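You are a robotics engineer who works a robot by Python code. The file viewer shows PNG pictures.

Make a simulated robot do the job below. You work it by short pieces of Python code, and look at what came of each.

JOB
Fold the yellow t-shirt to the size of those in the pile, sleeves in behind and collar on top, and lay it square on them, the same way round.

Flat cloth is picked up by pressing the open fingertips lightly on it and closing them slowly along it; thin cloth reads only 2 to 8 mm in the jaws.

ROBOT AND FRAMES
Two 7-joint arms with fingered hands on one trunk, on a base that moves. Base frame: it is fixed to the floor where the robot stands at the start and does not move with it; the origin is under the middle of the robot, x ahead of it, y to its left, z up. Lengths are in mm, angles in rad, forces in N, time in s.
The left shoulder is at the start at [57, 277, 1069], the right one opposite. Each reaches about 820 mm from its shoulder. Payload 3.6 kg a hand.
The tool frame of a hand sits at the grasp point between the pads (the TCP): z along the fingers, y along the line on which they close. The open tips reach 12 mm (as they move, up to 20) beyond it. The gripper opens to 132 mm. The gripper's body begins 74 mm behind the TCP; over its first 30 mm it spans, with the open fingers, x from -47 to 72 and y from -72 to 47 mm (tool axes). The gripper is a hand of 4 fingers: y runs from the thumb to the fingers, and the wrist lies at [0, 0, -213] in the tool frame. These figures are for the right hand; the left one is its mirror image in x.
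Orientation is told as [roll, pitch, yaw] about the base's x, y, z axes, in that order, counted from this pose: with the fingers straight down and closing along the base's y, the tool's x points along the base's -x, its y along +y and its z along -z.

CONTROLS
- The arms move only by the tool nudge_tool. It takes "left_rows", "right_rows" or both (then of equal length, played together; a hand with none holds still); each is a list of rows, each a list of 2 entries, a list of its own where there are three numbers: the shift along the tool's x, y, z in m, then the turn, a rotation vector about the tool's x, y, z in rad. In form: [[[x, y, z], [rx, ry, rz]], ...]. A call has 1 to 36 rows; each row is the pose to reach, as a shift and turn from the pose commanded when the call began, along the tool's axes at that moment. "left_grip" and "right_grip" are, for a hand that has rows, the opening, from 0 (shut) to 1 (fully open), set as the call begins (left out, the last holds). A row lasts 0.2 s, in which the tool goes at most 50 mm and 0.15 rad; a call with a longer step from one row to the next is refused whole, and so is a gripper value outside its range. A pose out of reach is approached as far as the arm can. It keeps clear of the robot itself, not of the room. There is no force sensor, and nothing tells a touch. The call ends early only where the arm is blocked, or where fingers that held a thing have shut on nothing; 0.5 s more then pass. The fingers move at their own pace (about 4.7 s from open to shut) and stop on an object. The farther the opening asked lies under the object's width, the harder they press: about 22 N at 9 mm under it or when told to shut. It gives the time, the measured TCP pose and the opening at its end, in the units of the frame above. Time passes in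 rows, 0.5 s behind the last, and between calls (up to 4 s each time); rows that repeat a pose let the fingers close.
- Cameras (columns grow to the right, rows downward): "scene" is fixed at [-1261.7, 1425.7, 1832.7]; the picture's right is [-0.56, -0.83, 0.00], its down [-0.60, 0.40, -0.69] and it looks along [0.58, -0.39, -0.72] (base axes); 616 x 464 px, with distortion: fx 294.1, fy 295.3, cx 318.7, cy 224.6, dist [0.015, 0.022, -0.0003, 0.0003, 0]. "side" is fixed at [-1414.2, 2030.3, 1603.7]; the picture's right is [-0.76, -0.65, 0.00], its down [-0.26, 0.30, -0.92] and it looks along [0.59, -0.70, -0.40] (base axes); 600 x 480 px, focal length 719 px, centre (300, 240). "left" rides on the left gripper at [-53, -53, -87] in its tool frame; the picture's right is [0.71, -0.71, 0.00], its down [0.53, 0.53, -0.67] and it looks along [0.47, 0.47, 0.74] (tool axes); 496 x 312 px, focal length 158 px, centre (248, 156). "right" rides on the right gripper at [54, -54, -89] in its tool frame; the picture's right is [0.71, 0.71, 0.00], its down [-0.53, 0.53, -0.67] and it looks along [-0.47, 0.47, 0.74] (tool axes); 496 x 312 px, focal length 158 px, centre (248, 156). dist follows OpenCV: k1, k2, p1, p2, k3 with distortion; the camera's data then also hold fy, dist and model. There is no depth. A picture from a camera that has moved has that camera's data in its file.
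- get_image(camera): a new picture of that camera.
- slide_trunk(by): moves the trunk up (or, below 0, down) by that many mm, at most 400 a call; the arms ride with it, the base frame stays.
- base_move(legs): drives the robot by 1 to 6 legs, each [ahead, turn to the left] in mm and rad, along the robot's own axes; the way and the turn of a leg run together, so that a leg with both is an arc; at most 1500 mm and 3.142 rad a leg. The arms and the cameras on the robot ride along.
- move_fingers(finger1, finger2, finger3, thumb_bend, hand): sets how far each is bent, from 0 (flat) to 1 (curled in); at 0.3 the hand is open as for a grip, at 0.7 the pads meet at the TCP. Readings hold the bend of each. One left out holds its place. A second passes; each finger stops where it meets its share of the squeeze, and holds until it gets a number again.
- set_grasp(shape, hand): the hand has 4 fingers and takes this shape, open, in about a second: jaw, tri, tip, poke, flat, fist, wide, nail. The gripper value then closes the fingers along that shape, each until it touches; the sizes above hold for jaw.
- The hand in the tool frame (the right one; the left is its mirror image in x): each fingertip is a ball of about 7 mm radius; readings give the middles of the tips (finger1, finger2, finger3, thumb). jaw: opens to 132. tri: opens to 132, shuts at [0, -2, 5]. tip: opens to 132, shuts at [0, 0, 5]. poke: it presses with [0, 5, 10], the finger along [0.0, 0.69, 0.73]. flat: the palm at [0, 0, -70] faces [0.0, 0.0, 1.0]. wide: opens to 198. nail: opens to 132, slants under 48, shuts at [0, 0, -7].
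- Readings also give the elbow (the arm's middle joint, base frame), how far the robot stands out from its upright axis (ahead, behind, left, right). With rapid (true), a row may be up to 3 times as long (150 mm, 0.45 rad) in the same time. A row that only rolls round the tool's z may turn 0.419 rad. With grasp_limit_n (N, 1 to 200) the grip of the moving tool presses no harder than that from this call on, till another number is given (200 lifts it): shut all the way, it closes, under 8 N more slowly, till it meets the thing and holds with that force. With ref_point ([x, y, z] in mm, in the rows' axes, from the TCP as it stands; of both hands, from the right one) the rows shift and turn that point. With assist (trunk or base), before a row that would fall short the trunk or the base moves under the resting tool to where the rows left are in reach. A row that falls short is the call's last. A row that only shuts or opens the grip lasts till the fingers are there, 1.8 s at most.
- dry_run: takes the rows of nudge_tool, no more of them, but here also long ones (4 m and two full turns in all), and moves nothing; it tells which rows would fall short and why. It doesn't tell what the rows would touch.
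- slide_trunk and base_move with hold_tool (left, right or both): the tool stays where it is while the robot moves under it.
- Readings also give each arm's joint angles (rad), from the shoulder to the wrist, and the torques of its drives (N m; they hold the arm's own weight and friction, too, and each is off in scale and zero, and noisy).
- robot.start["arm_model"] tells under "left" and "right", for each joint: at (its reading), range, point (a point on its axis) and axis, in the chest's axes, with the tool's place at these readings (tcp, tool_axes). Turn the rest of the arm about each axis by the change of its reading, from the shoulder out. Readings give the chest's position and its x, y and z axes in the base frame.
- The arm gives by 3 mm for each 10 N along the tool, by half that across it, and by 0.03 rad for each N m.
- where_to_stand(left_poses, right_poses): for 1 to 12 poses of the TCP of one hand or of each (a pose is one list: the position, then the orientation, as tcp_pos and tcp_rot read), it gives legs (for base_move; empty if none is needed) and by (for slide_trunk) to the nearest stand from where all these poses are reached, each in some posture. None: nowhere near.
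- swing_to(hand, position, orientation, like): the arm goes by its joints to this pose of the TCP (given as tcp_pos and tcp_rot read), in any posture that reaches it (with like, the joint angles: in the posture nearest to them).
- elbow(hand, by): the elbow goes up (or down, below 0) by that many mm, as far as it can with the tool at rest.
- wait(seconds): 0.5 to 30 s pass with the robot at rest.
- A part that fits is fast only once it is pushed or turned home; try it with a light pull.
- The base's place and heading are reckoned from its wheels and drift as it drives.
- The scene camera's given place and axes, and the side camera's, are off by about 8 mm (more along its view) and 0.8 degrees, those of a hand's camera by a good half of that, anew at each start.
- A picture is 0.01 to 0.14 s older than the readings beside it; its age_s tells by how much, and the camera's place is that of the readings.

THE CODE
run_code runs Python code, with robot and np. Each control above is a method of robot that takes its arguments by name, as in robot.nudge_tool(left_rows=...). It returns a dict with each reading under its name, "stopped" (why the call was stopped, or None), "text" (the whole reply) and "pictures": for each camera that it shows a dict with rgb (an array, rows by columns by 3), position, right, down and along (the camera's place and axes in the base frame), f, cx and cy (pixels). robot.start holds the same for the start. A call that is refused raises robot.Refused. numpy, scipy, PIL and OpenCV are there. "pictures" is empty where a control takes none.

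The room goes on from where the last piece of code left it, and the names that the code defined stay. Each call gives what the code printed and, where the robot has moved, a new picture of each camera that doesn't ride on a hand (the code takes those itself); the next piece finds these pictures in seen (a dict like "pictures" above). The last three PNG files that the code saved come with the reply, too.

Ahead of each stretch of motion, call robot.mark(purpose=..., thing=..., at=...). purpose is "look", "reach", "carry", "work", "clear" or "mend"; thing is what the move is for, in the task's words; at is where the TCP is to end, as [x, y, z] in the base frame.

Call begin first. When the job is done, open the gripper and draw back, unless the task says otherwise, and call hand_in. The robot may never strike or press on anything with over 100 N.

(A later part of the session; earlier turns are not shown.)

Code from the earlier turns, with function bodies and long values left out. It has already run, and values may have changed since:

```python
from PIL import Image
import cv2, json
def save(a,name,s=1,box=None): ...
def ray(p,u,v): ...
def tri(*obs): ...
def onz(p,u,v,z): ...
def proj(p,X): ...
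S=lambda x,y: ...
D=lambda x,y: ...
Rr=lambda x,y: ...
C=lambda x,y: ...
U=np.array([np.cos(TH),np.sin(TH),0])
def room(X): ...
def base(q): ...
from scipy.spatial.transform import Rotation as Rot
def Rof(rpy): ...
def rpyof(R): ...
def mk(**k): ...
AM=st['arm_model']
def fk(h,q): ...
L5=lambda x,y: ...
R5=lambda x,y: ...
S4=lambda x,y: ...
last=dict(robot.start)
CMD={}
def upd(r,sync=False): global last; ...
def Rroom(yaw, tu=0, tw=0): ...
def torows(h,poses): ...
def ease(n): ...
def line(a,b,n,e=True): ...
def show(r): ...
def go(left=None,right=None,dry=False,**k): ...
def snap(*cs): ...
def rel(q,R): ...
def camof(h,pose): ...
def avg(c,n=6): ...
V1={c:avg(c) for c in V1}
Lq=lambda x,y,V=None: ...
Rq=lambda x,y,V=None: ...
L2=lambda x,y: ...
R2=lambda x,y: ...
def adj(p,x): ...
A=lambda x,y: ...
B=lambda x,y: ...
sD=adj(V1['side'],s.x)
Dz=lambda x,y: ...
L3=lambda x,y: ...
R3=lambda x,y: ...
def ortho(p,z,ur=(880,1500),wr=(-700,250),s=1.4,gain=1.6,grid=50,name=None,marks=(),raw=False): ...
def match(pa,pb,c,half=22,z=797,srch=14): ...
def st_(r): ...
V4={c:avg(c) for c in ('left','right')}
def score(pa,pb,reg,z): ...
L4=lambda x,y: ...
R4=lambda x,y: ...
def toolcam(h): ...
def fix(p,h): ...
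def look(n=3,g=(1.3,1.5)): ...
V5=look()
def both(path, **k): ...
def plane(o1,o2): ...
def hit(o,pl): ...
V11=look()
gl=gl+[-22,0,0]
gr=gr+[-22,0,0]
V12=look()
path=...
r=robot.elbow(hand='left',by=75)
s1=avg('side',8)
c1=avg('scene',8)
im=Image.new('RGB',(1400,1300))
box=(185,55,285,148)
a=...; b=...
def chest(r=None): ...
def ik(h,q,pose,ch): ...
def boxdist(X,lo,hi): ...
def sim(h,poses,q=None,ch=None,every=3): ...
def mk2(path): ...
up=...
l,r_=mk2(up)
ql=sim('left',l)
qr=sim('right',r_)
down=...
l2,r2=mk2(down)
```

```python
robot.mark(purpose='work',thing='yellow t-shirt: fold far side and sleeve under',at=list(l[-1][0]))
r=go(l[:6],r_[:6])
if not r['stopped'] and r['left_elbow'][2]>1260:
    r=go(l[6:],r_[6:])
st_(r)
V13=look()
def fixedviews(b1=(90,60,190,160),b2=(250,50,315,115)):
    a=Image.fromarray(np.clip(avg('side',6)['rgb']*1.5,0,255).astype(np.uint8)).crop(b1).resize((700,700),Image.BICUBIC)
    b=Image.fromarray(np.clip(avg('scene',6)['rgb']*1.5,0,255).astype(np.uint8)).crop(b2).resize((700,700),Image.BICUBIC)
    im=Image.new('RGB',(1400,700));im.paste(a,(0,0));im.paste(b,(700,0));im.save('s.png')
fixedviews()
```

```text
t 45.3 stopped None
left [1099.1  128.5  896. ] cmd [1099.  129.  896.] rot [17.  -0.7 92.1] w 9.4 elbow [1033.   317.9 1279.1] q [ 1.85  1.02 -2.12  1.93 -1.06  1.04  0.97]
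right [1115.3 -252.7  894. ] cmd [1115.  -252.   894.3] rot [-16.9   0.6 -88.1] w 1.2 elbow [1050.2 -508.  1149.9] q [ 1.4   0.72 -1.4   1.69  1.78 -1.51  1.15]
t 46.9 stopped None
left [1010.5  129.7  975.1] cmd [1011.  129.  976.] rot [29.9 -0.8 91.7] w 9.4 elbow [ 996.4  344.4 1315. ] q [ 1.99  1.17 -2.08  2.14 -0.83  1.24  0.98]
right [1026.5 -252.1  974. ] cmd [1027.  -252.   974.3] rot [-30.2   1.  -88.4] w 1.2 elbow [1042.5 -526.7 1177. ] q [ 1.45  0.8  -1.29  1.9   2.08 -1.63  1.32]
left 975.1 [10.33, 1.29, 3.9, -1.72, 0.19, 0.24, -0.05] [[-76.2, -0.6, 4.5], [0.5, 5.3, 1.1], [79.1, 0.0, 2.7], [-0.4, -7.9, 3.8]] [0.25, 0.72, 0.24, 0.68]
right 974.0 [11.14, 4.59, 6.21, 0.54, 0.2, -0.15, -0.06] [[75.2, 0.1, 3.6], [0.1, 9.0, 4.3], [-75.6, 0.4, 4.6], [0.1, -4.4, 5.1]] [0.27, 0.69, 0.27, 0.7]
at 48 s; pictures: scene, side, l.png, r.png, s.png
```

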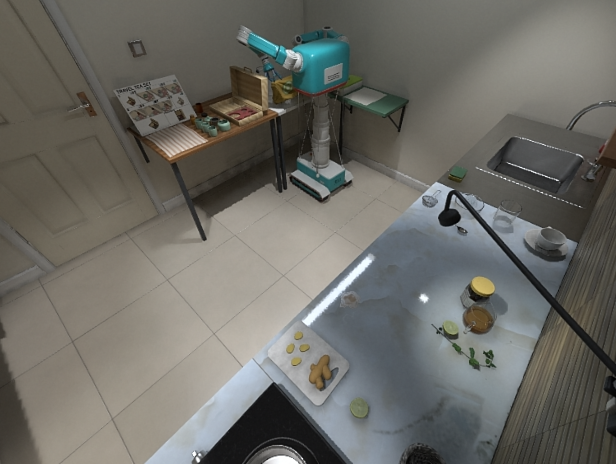

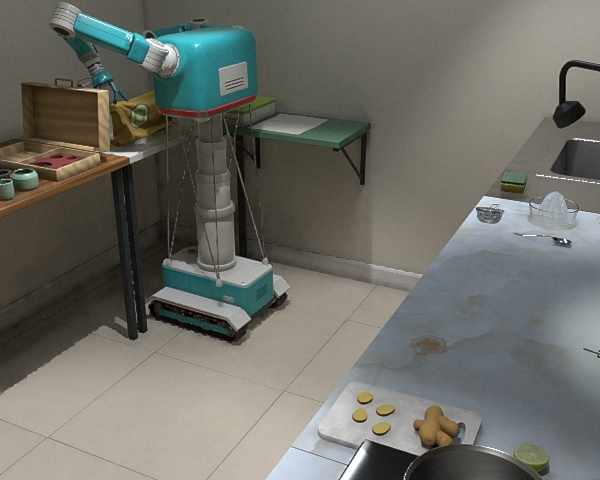

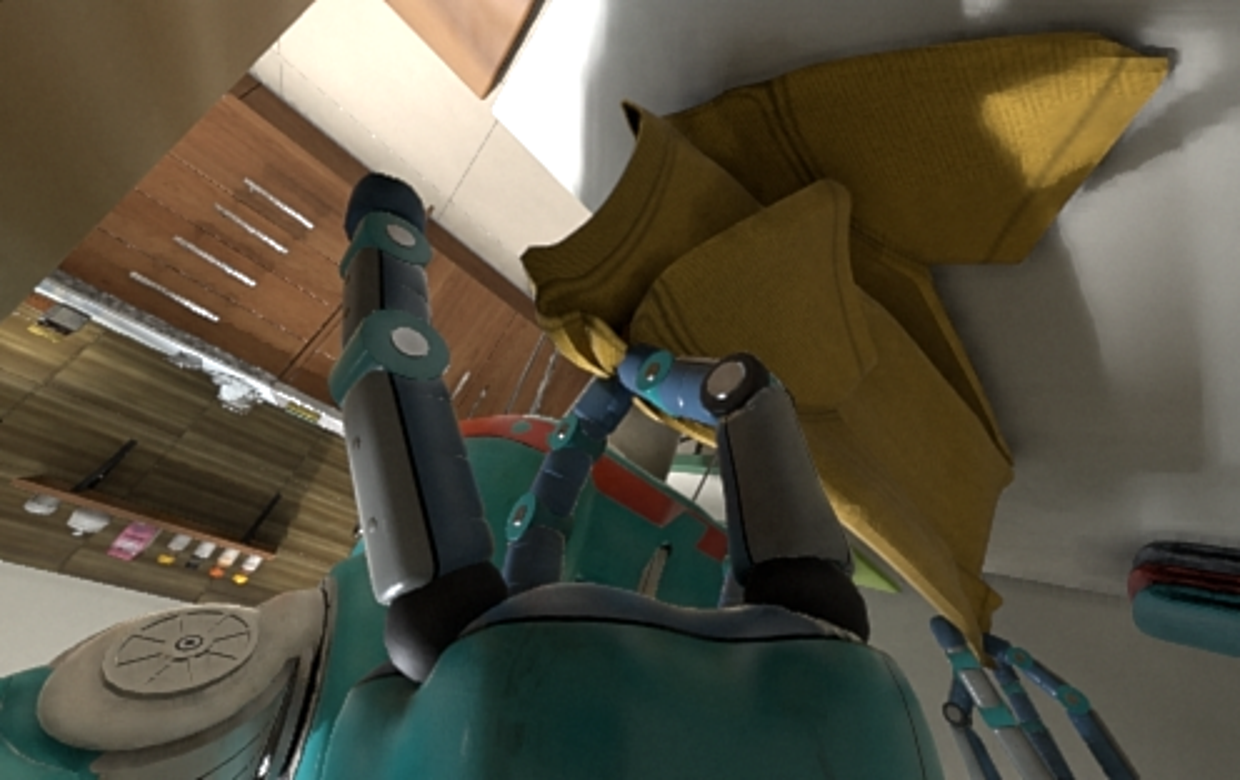

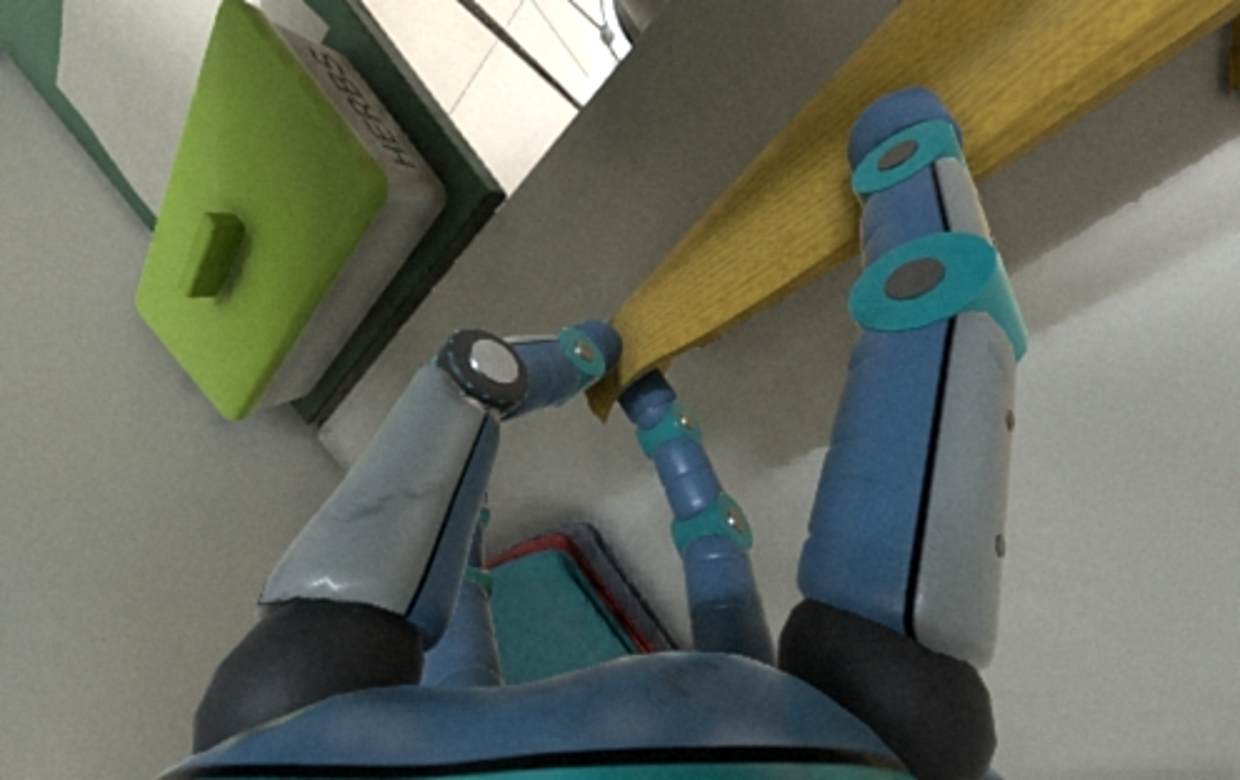

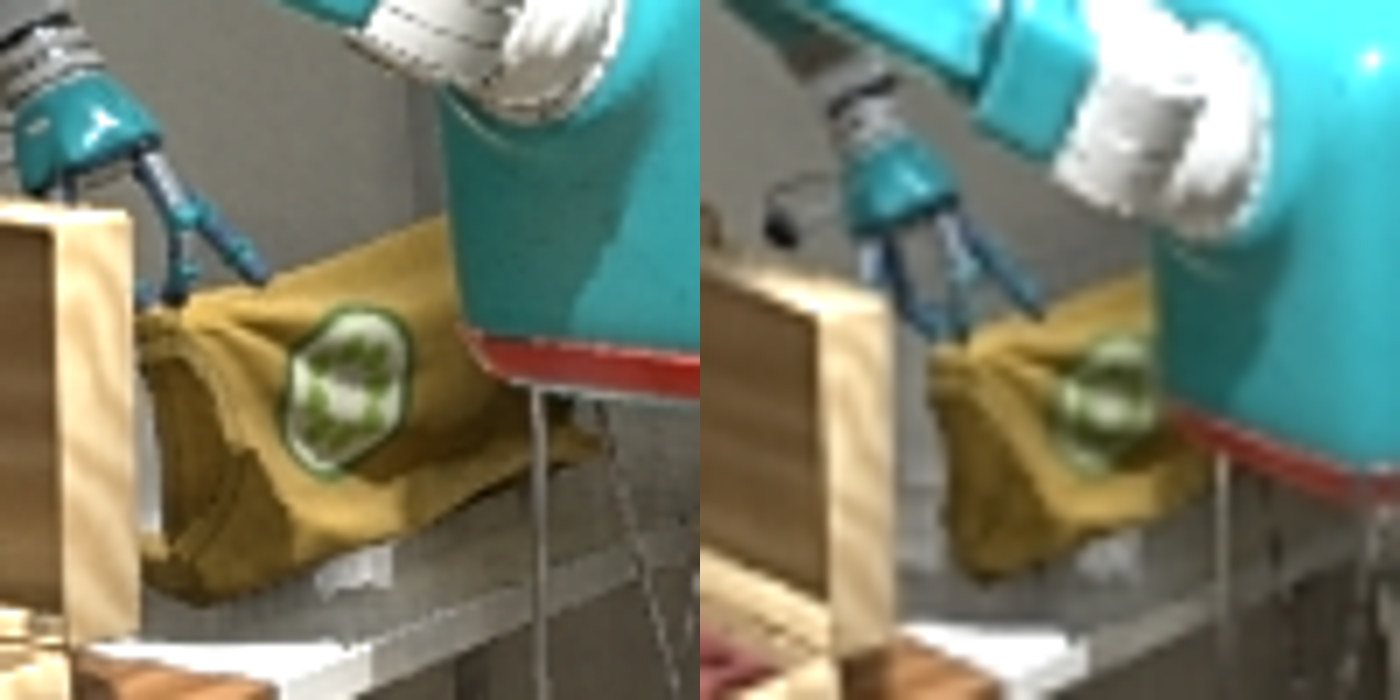

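```python
ortho(V13['left'],802,ur=(880,1250),wr=(-330,230),s=2,name='a.png',gain=1.9)
p=fix(avg('left',8),'left');save(np.clip(p['rgb']*2.0,0,255).astype(np.uint8),'c.png',4.2,(195,0,496,280))
print(room(p['position']))
for z in (805,820,840):print(z,room(onz(p,835/2.5,182/2.5,z)),room(onz(p,875/2.5,362/2.5,z)),room(onz(p,1165/2.5,60/2.5,z)),room(onz(p,1022/2.5,262/2.5,z)),room(onz(p,928/2.5,268/2.5,z)),room(onz(p,1012/2.5,470/2.5,z)))
```

```text
[1103.5  189.5 1026.8]
805 [1025.8   67.3  805. ] [992.2 -90.9 805. ] [1129.9   53.5  805. ] [1084.   -24.1  805. ] [1046.8   -9.9  805. ] [1042.5 -280.4  805. ]
820 [1031.    75.6  820. ] [999.7 -71.8 820. ] [1128.2   62.7  820. ] [1085.4   -9.6  820. ] [1050.6    3.6  820. ] [1046.6 -248.7  820. ]
840 [1038.    86.6  840. ] [1009.7  -46.6  840. ] [1125.8   75.   840. ] [1087.1    9.7  840. ] [1055.8   21.6  840. ] [1052.1 -206.3  840. ]
at 48 s; pictures: a.png, c.png
```

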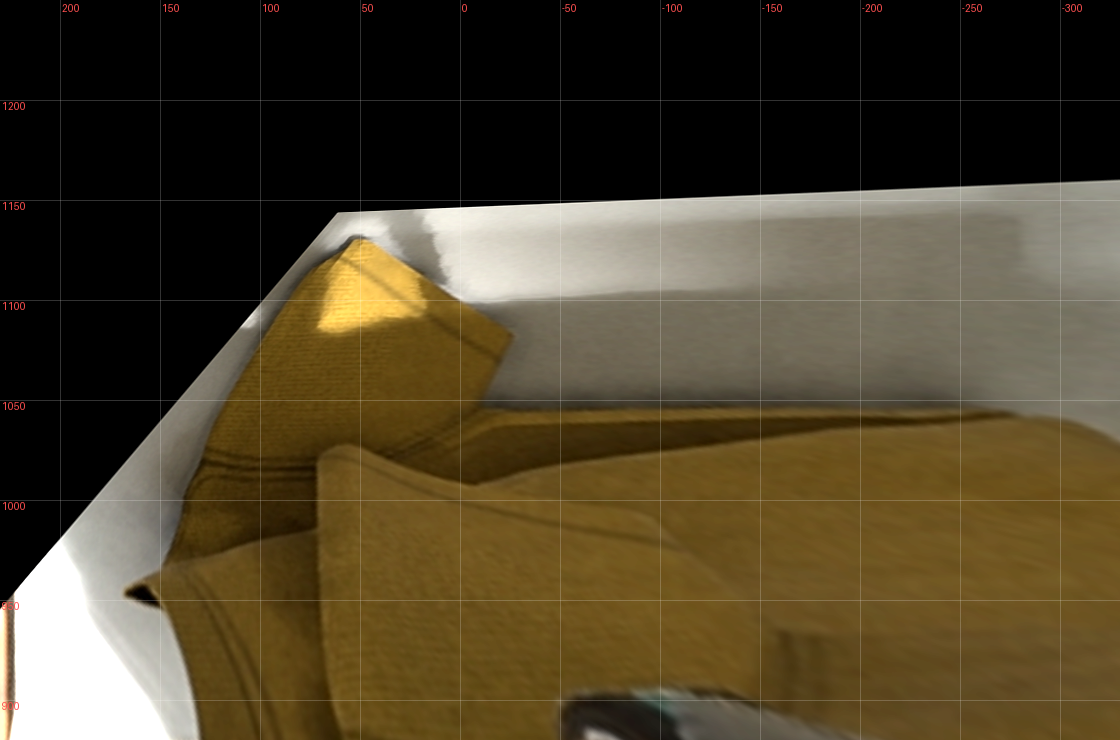

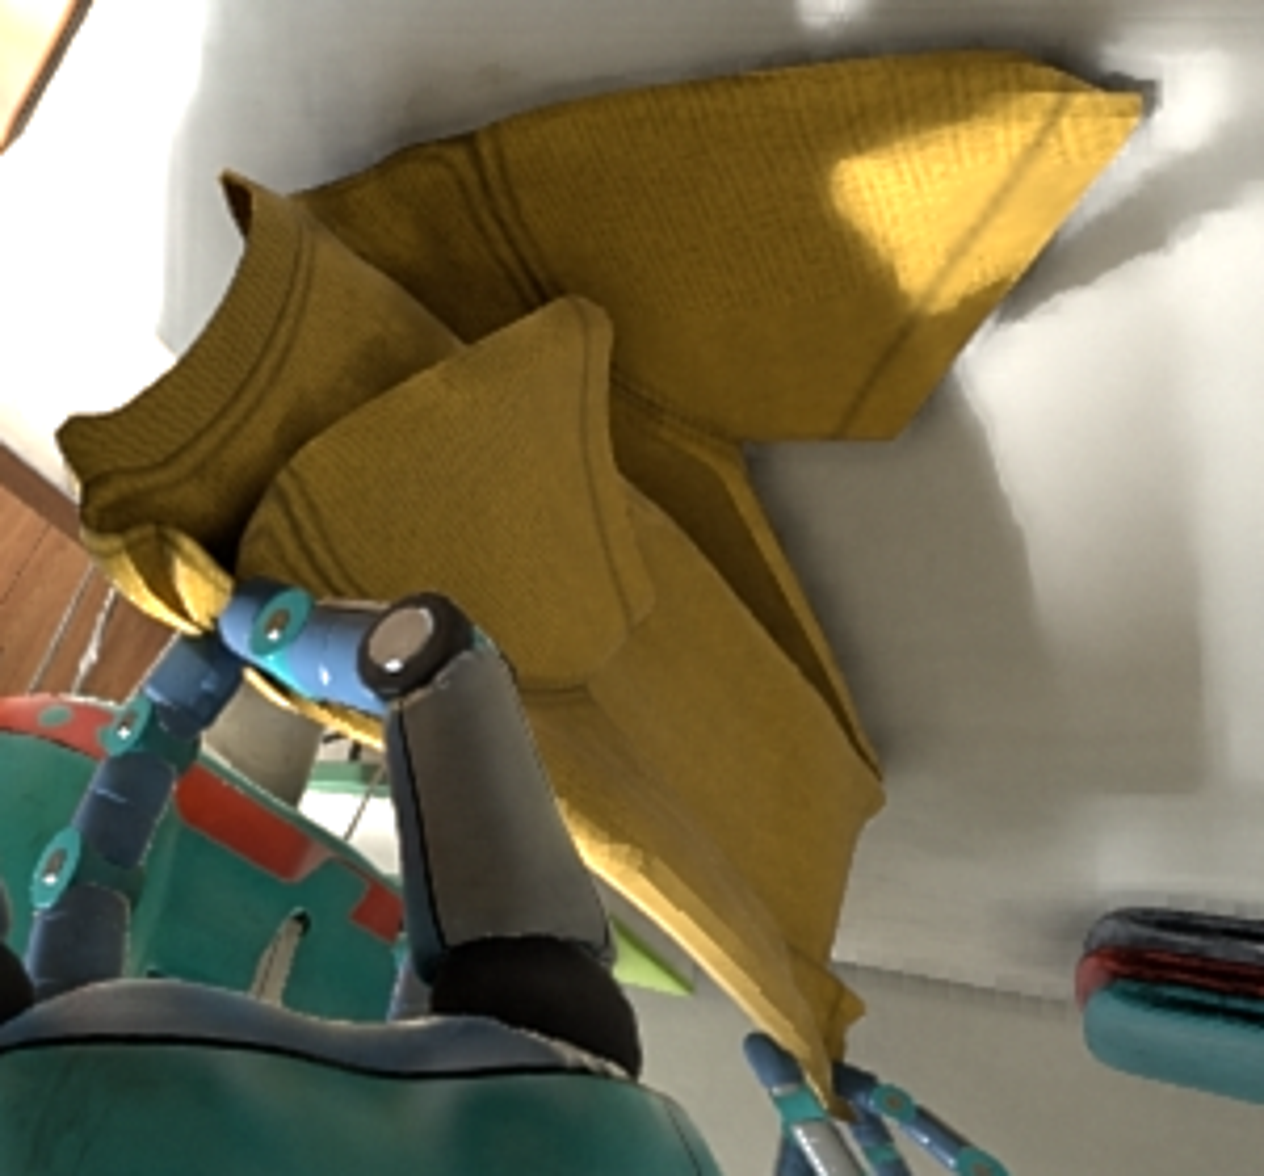

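```python
def avgf(c,n):
    ps=[robot.get_image(camera=c)['pictures'][c] for _ in range(n)];return np.mean([q['rgb'] for q in ps],0)
a=avgf('left',20);save(np.clip(255*(a/110)**0.9,0,255).astype(np.uint8),'c.png',10,(325,80,425,215))
b=avgf('side',20);save(np.clip(255*(b/170)**0.9,0,255).astype(np.uint8),'s.png',16,(108,100,183,152))
c=avgf('right',10);save(np.clip(255*(c/150)**0.9,0,255).astype(np.uint8),'b.png',8,(220,90,350,190))
```

```text
at 48 s; pictures: c.png, s.png, b.png
```

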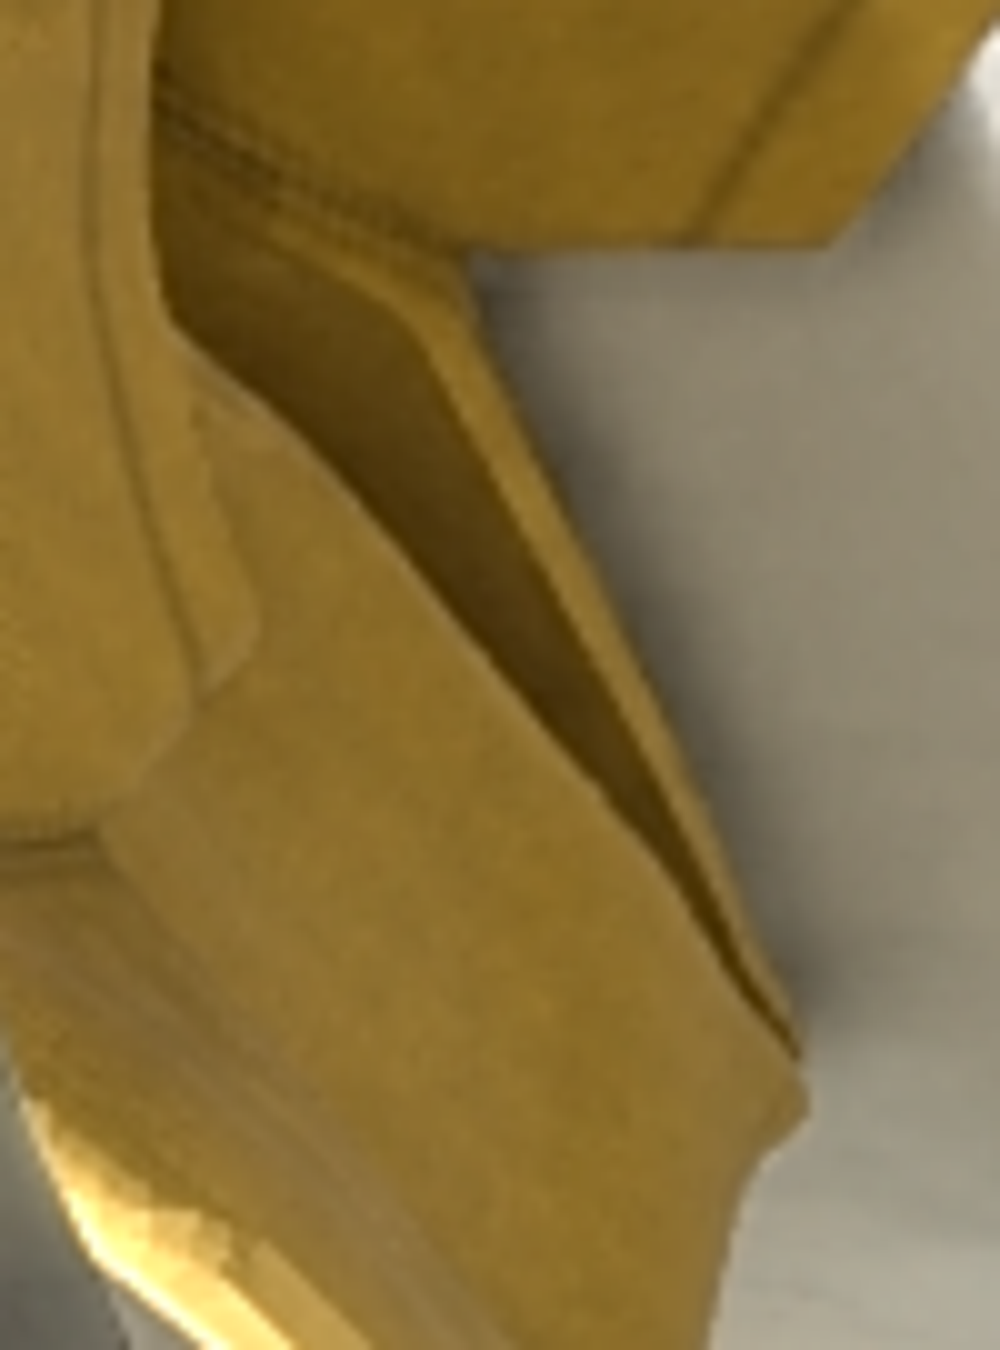

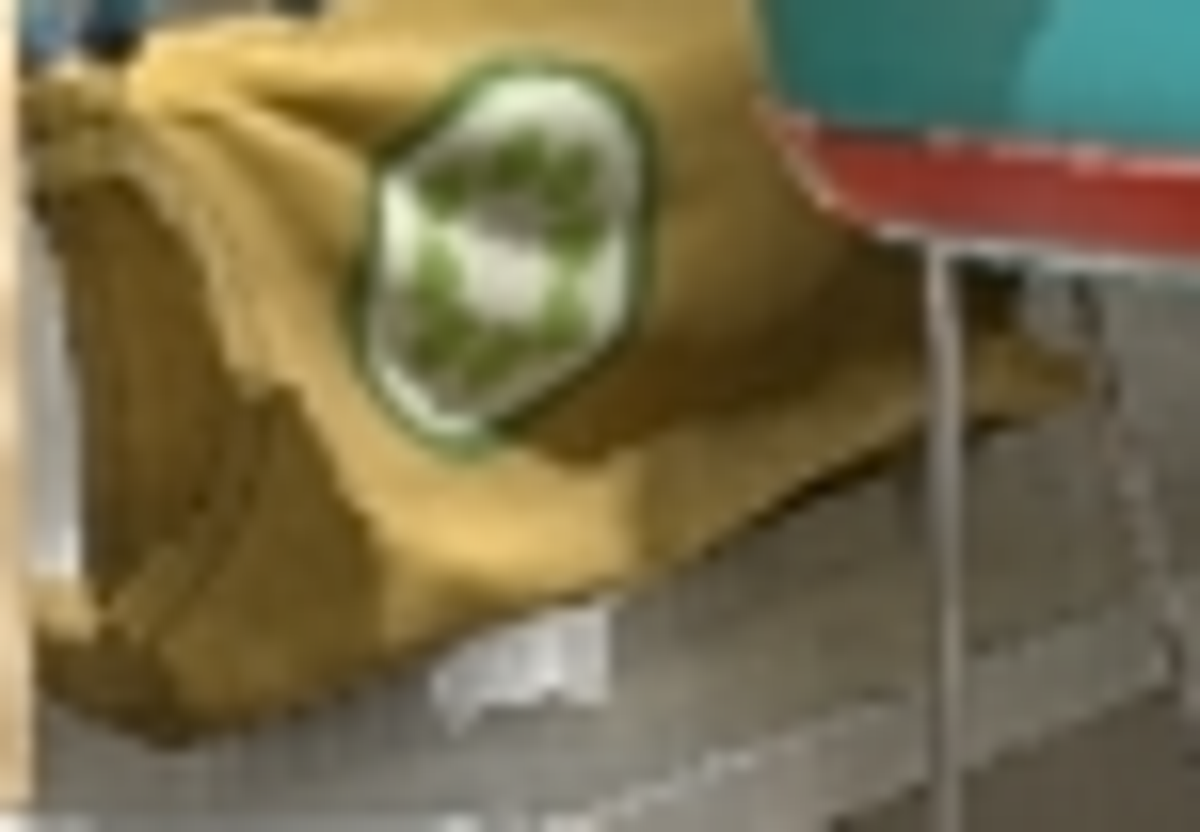

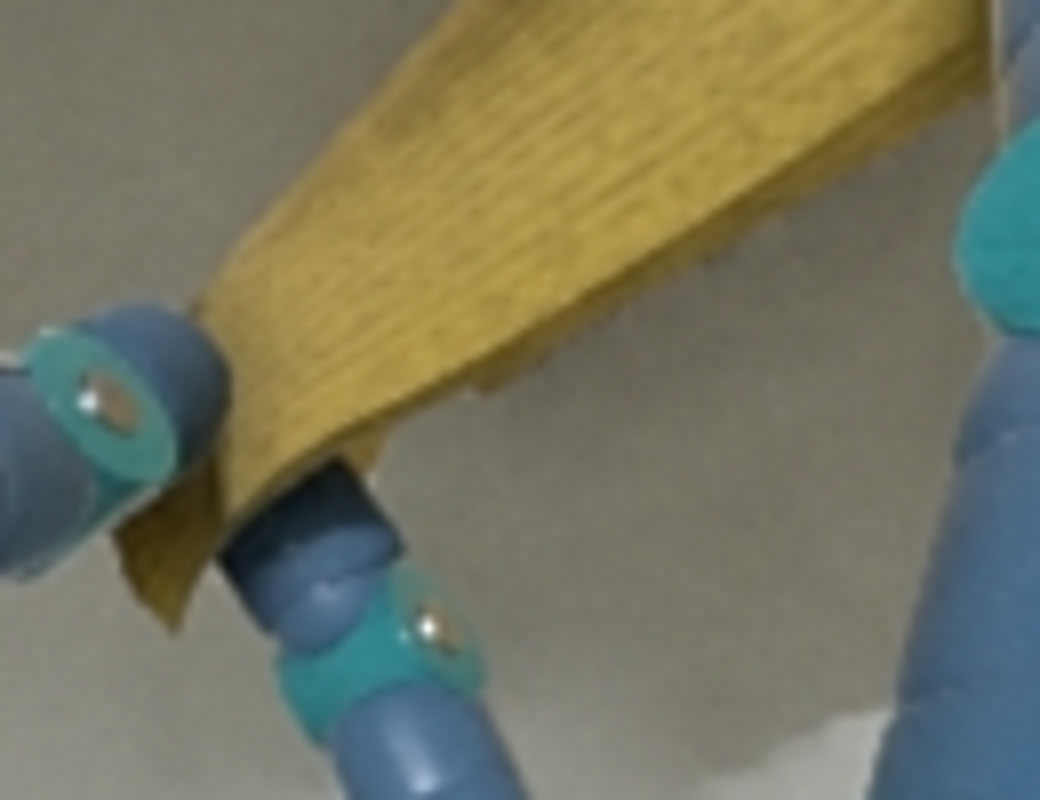

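```python
try:
    import mujoco;print('mj')
except Exception as e: print('no mujoco')
pL=V13['left'];pR=V13['right']
q42=lambda x,y:(pL,195+x/4.2,y/4.2)
print('hem corner',[ (room(t[0]),t[1]) for t in [tri(q42(863,1015),(pR,220+378/8,90+470/8)),tri(q42(863,1015),(pR,220+480/8,90+392/8))]])
print('crest end',[ (room(t[0]),t[1]) for t in [tri(q42(845,1118),(pR,220+172/8,90+632/8))]])
print('body bottom',[ (room(t[0]),t[1]) for t in [tri(q42(884,798),(pR,220+480/8,90+392/8))]])
for z in (900,915,930):print(z,[room(onz(*q42(*q),z)) for q in [(588,686),(700,820),(790,940)]])
print('V12 corner',room(onz(V12['right'],712/2.5,436/2.5,802)),'V11',room(onz(V11['right'],745/2.5,456/2.5,800)))
print('V12 left sleeve corner, armpit',room(onz(V12['left'],1086/2.5,424/2.5,802)),room(onz(V12['left'],957/2.5,452/2.5,802)),'V11',room(onz(V11['left'],1112/2.5,420/2.5,802)),room(onz(V11['left'],978/2.5,445/2.5,802)))
print('V5 corner',room(onz(V5['right'],470/2.5,302/2.5,800)),'V4',room(onz(V4['right'],373/2.5,221/2.5,800)))
```

```text
mj
hem corner [(array([1036.9, -254.5,  931.2]), [1.7, 1.7]), (array([1037.5, -239.4,  934.1]), [0.0, 0.0])]
crest end [(array([1031.7, -259.9,  976.6]), [4.5, 4.5])]
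body bottom [(array([1046.1, -270.7,  814.2]), [1.7, 1.7])]
900 [array([1009.3,   -5.7,  900. ]), array([1010.4, -111.7,  900. ]), array([1007.1, -262.5,  900. ])]
915 [array([1020.4,   17.6,  915. ]), array([1021.4,  -75.9,  915. ]), array([1018.5, -208.7,  915. ])]
930 [array([1031.6,   40.9,  930. ]), array([1032.4,  -40. ,  930. ]), array([1029.9, -154.9,  930. ])]
V12 corner [1230.  -251.1  802. ] V11 [1271.  -250.1  800. ]
V12 left sleeve corner, armpit [1273.7  -11.9  802. ] [1233.6    3.2  802. ] V11 [1302.9  -15.7  802. ] [1262.7    2.3  802. ]
V5 corner [1047.8 -275.4  800. ] V4 [1013.4 -276.2  800. ]
at 48 s; pictures: none, as the robot has not moved
```

```python
robot.mark(purpose='mend',thing='yellow t-shirt: straighten the near flap',at=list(base(gl+[-92,0,252])))
def mk2(path,sp=0):
    return [(base(gl+np.array(d[:3])+[0,sp,0]),Rroom(92,-d[3])) for d in path],[(base(gr+np.array(d[:3])-[0,sp,0]),Rroom(-88,-d[3])) for d in path]
up2=[(-150,0,172,30),(-143,0,186,30),(-132,0,203,30),(-119,0,220,30),(-106,0,236,30),(-97,0,247,30),(-92,0,252,30)]
l,r_=mk2(up2,1)
ql=sim('left',l);qr=sim('right',r_)
d=robot.dry_run(left_rows=torows('left',l),right_rows=torows('right',r_))['text'];print(d[:120])
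if d.startswith('every'):
    r=go(l,r_);V14=look(g=(1.7,1.5));fixedviews()
```

```text
left 2 q [ 2.04  1.18 -2.05  2.05 -0.76  1.37  0.94] minmargin 0.46 j4 err 0.000 elbow [ 990.  342. 1327.] wrist [1138.  130. 1198.] lid 115
left 5 q [ 2.09  1.15 -2.01  1.88 -0.68  1.52  0.87] minmargin 0.49 j6 err 0.000 elbow [ 990.  332. 1338.] wrist [1174.  130. 1242.] lid 122
left 6 q [ 2.09  1.14 -2.01  1.86 -0.68  1.54  0.86] minmargin 0.47 j6 err 0.000 elbow [ 991.  330. 1340.] wrist [1178.  130. 1247.] lid 124
right 2 q [ 1.51  0.8  -1.26  1.81  2.15 -1.71  1.28] minmargin 0.30 j6 err 0.000 elbow [1044. -521. 1196.] wrist [1154. -253. 1197.] lid 498
right 5 q [ 1.6   0.77 -1.23  1.63  2.2  -1.83  1.21] minmargin 0.18 j6 err 0.000 elbow [1049. -505. 1218.] wrist [1189. -253. 1241.] lid 500
right 6 q [ 1.6   0.76 -1.22  1.6   2.2  -1.84  1.2 ] minmargin 0.16 j6 err 0.000 elbow [1050. -502. 1220.] wrist [1194. -253. 1246.] lid 500
every row is in reach
left fingertips at the last pose, as now bent (base frame): [[985.0, 460.0, 1060.0], [1003.0, 385.
t 50.1 stopped None
left [1071.8  130.2 1061.8] cmd [1072.  130. 1063.] rot [29.8 -0.9 91.7] w 9.4 elbow [ 989.3  332.9 1336.9] q [ 2.08  1.16 -1.99  1.86 -0.68  1.55  0.87]
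right [1087.5 -253.3 1060.3] cmd [1088.  -253.  1061.3] rot [-30.2   0.9 -88.5] w 1.2 elbow [1048.7 -502.4 1223. ] q [ 1.62  0.77 -1.24  1.61  2.22 -1.83  1.2 ]
at 51 s; pictures: scene, side, l.png, r.png, s.png
```

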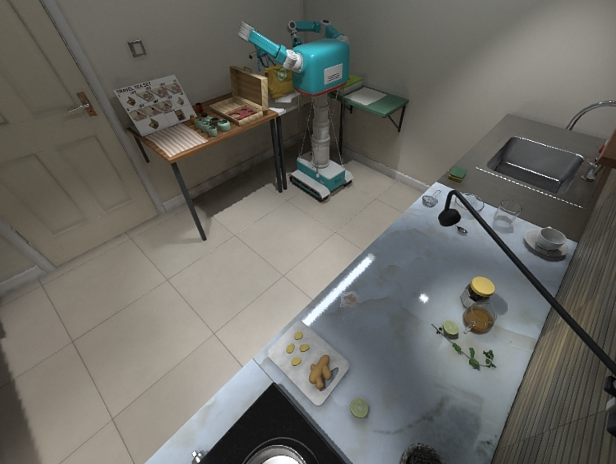

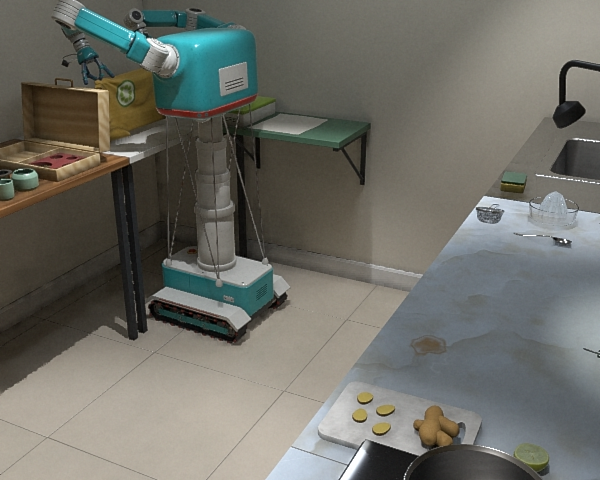

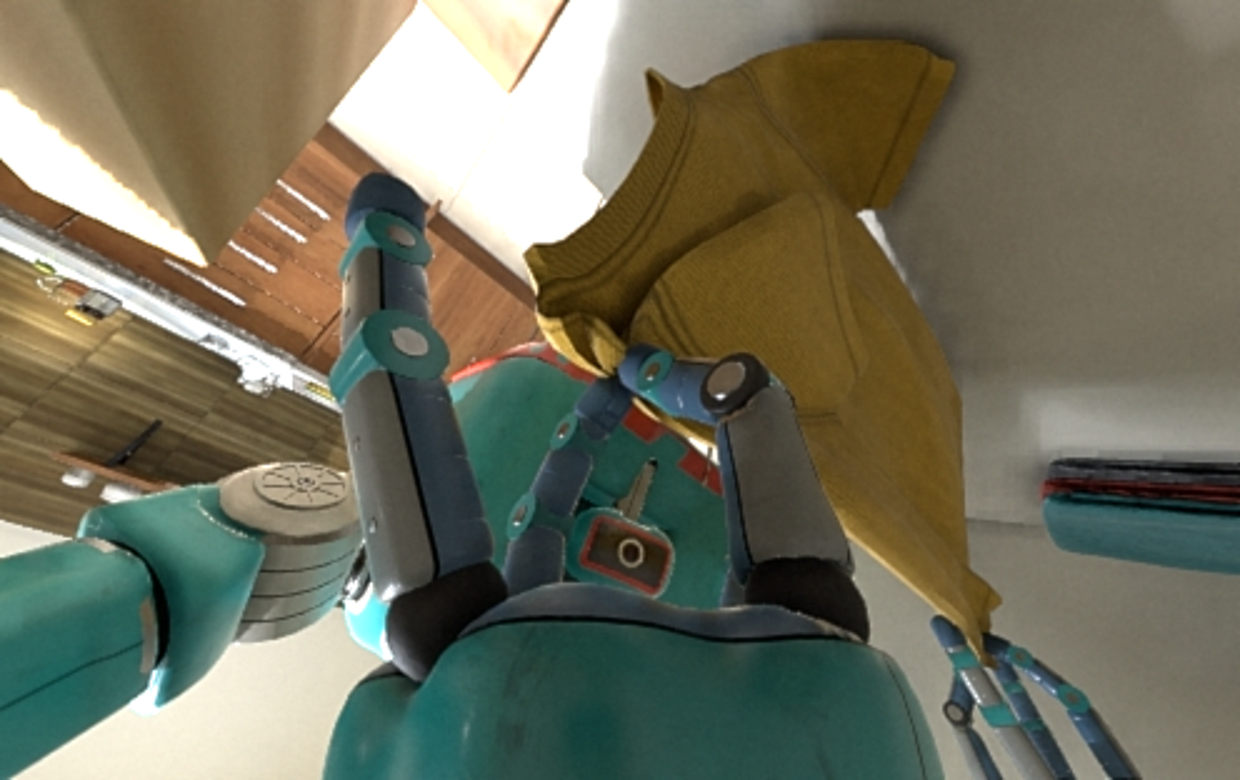

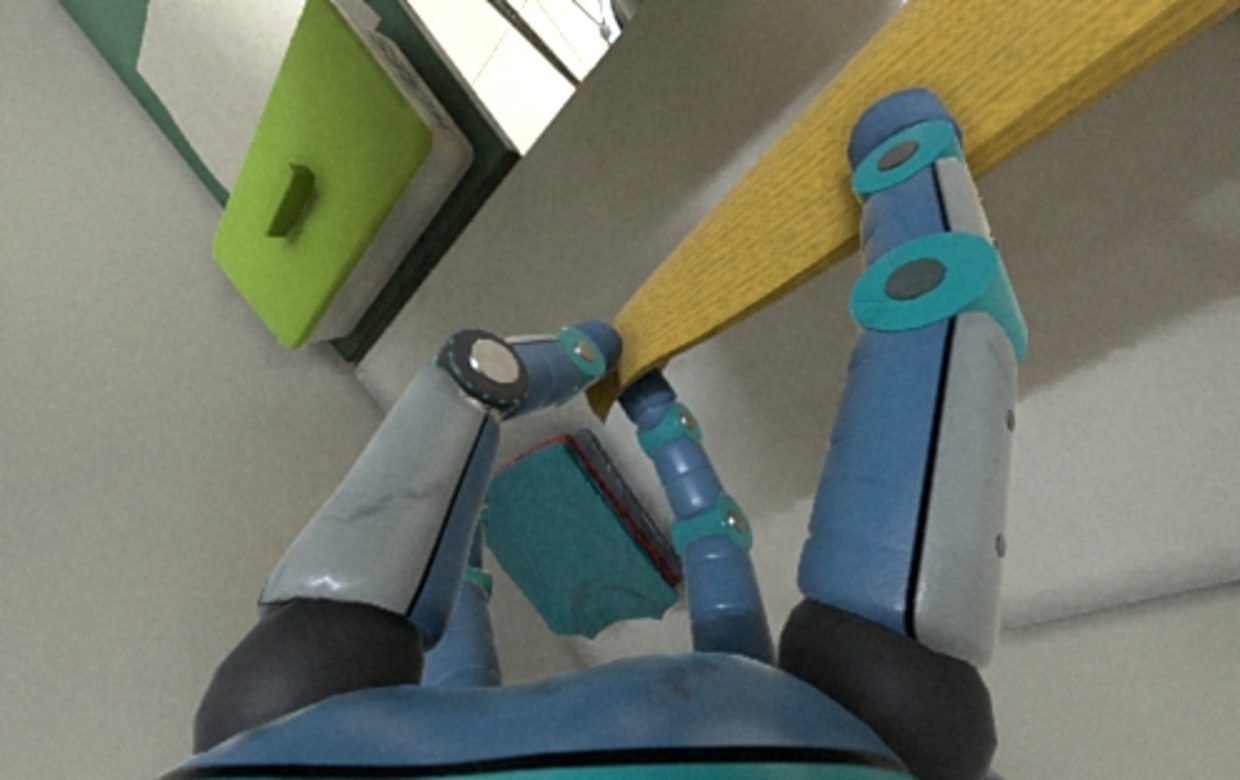

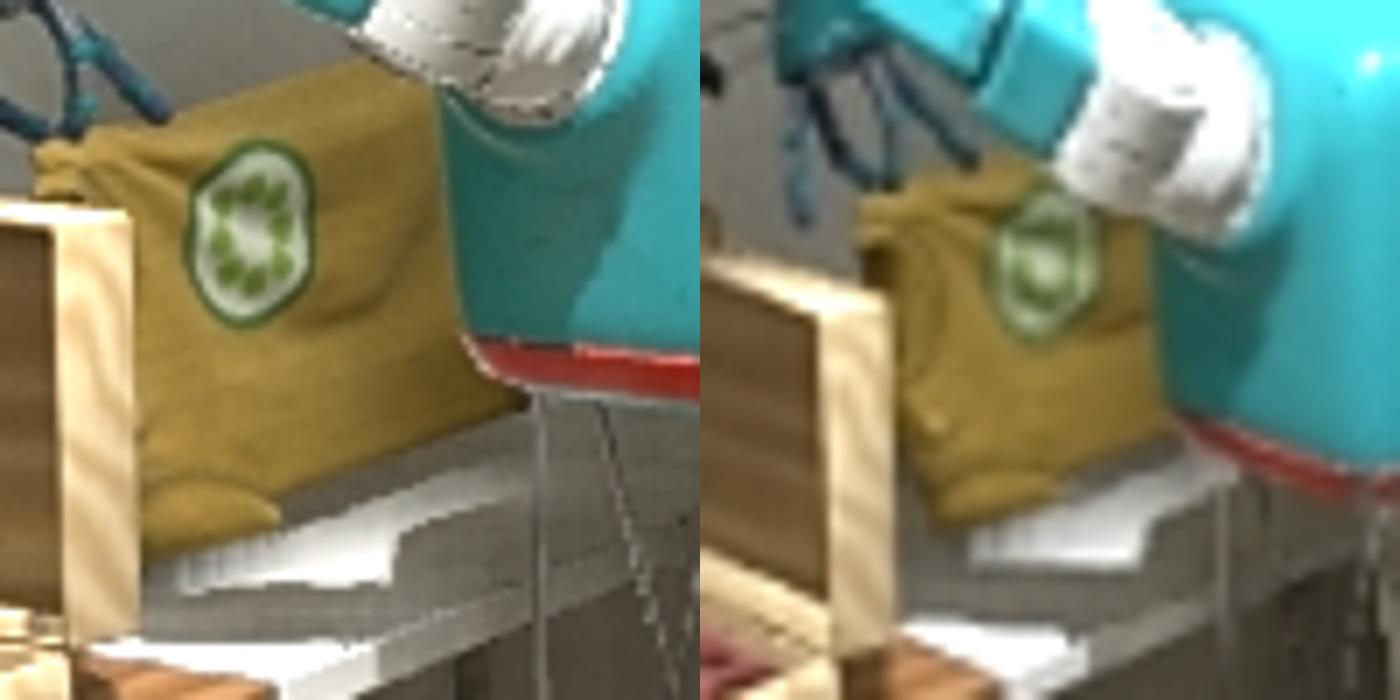

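```python
pL=V14['left'];S7=lambda x,y:(sD,90+x/7,60+y/7)
for n,o in dict(armpit=[S7(275,503),(pL,858/2.5,212/2.5)],hem=[S7(530,402),(pL,962/2.5,400/2.5)]).items():
    X,e=tri(*o);print(n,room(X),e)
# side camera: the free edge at assumed u
for uu in (1050,1065,1080,1095):
    print(uu,[hit(S7(*q),(U,base([uu,0,0]))) for q in [(275,503),(400,453),(530,402)]])
a=avgf('left',20);save(np.clip(255*(a/110)**0.9,0,255).astype(np.uint8),'c.png',6,(280,5,430,225))
b=avgf('side',20);save(np.clip(255*(b/170)**0.9,0,255).astype(np.uint8),'s.png',16,(105,100,180,152))
ortho(pL,802,ur=(950,1250),wr=(-330,230),s=2,name='a.png',gain=1.9);
```

```text
armpit [1062.8   -6.   810.2] [0.5, 0.5]
hem [1069.4 -271.   813.1] [1.3, 1.3]
1050 [array([1050. ,    9.9,  815.3]), array([1050. , -110.5,  817.9]), array([1050. , -244.3,  820.1])]
1065 [array([1065. ,   -8. ,  809.2]), array([1065. , -129.3,  811.7]), array([1065. , -264.1,  814. ])]
1080 [array([1080. ,  -25.8,  803. ]), array([1080. , -148.1,  805.6]), array([1080. , -284. ,  807.9])]
1095 [array([1095. ,  -43.7,  796.9]), array([1095. , -166.9,  799.5]), array([1095. , -303.8,  801.8])]
at 51 s; pictures: c.png, s.png, a.png
```

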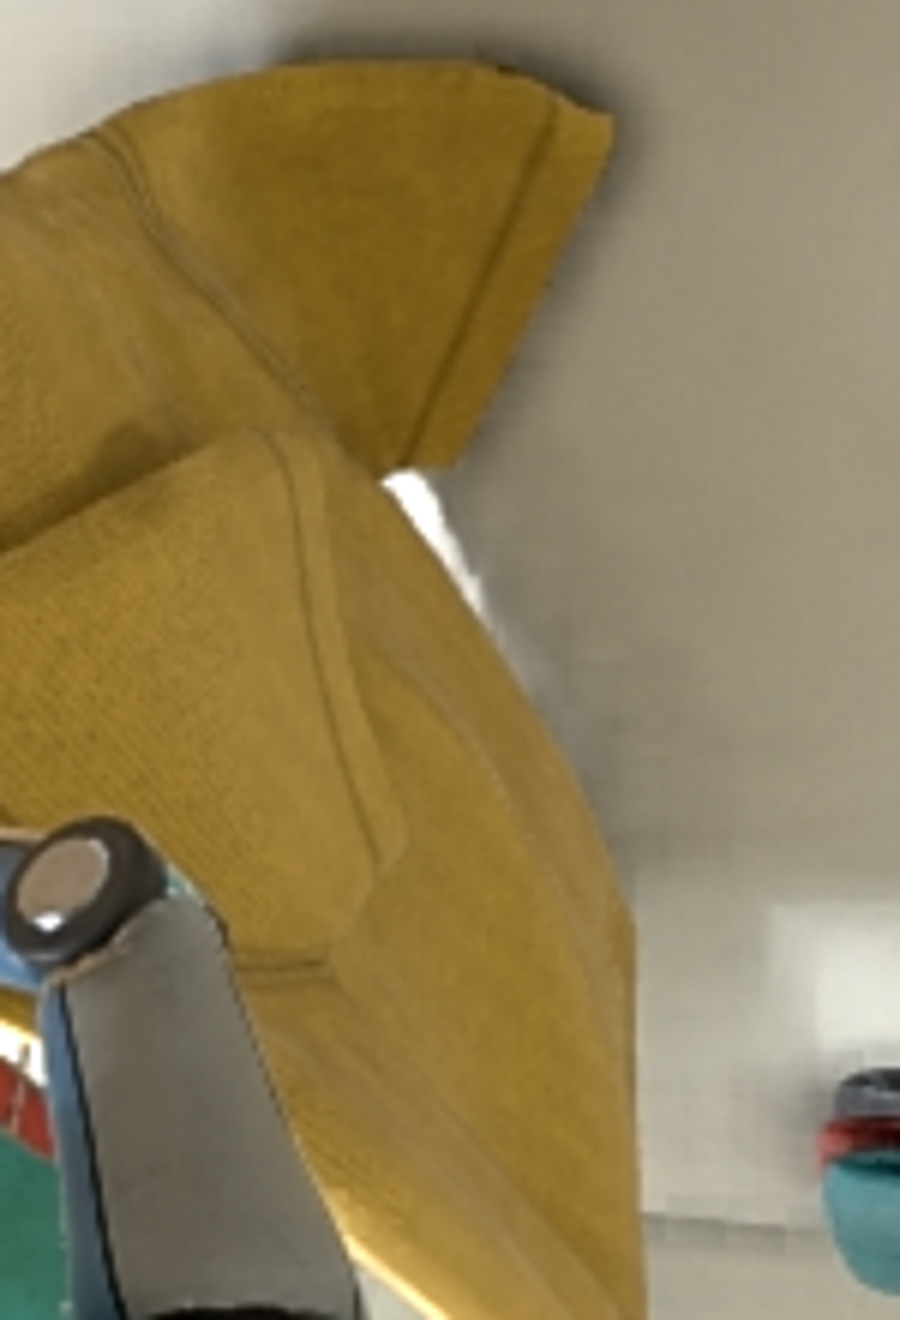

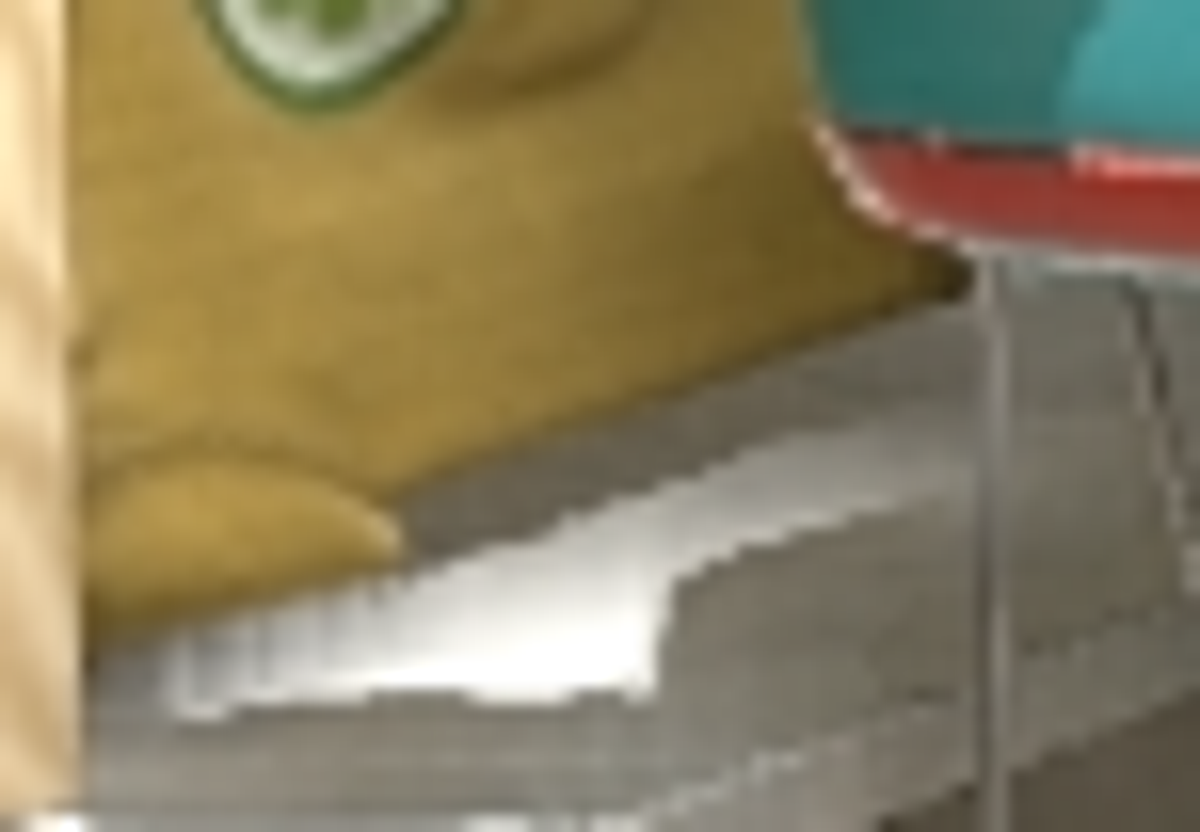

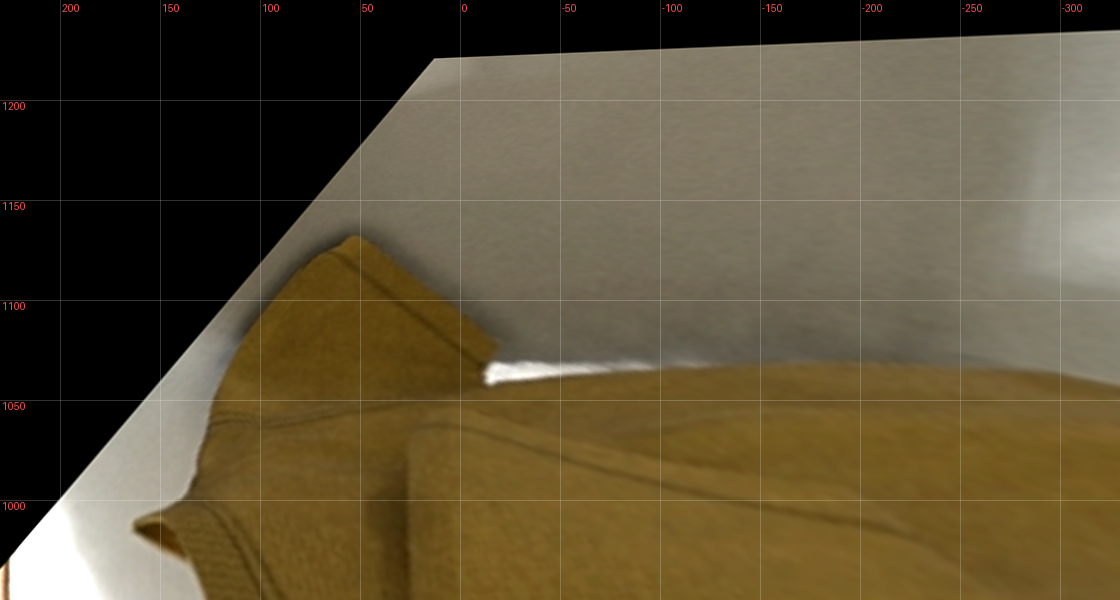

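```python
robot.mark(purpose='work',thing='yellow t-shirt: lay near flap flat',at=list(base(gl+[-219,0,159])))
sw=[(-100,0,252,30),(-114,0,250,31),(-130,0,245,32),(-146,0,238,33),(-162,0,229,34),(-177,0,217,35),(-190,0,203,36),(-202,0,188,37),(-211,0,174,38),(-217,0,164,39),(-219,0,159,40)]
l,r_=mk2(sw,1)
ql=sim('left',l);qr=sim('right',r_)
def safe(l,r_):
    d=robot.dry_run(left_rows=torows('left',l),right_rows=torows('right',r_))['text'];print(d.split('\n')[0][:400]);return d.startswith('every')
if safe(l,r_):
    r=go(l,r_);V15=look(g=(1.7,1.5));fixedviews((90,70,190,170))
```

```text
left 2 q [ 2.09  1.2  -2.    2.   -0.67  1.5   0.93] minmargin 0.50 j6 err 0.000 elbow [ 980.  344. 1337.] wrist [1147.  130. 1236.] lid 121
left 5 q [ 2.06  1.23 -2.03  2.17 -0.69  1.4   0.99] minmargin 0.35 j4 err 0.000 elbow [ 977.  355. 1328.] wrist [1109.  130. 1202.] lid 115
left 8 q [ 1.97  1.21 -2.08  2.26 -0.76  1.27  1.03] minmargin 0.25 j4 err 0.000 elbow [ 990.  354. 1310.] wrist [1084.  130. 1153.] lid 115
left 10 q [ 1.93  1.18 -2.09  2.26 -0.77  1.24  1.02] minmargin 0.25 j4 err 0.000 elbow [ 998.  351. 1300.] wrist [1082.  130. 1133.] lid 112
right 2 q [ 1.59  0.81 -1.24  1.76  2.26 -1.78  1.28] minmargin 0.23 j6 err 0.000 elbow [1044. -516. 1219.] wrist [1163. -253. 1235.] lid 499
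right 5 q [ 1.53  0.84 -1.25  1.93  2.27 -1.67  1.36] minmargin 0.33 j6 err 0.000 elbow [1040. -530. 1202.] wrist [1125. -253. 1201.] lid 498
right 8 q [ 1.44  0.83 -1.31  2.03  2.21 -1.58  1.4 ] minmargin 0.43 j6 err 0.000 elbow [1038. -535. 1173.] wrist [1100. -253. 1151.] lid 498
right 10 q [ 1.4   0.82 -1.33  2.03  2.2  -1.57  1.39] minmargin 0.44 j6 err 0.000 elbow [1038. -535. 1161.] wrist [1098. -253. 1131.] lid 498
every row is in reach
t 53.4 stopped None
left [943.2 130.6 968.9] cmd [945. 130. 970.] rot [40.  -1.3 91.4] w 9.4 elbow [ 997.7  350.5 1302.9] q [ 1.94  1.18 -2.11  2.28 -0.77  1.23  1.02]
right [ 961.1 -252.7  967.9] cmd [ 961.  -253.   968.3] rot [-39.9   1.4 -88.5] w 1.2 elbow [1038.2 -534.9 1159.1] q [ 1.39  0.81 -1.32  2.04  2.19 -1.57  1.4 ]
at 54 s; pictures: scene, side, l.png, r.png, s.png
```

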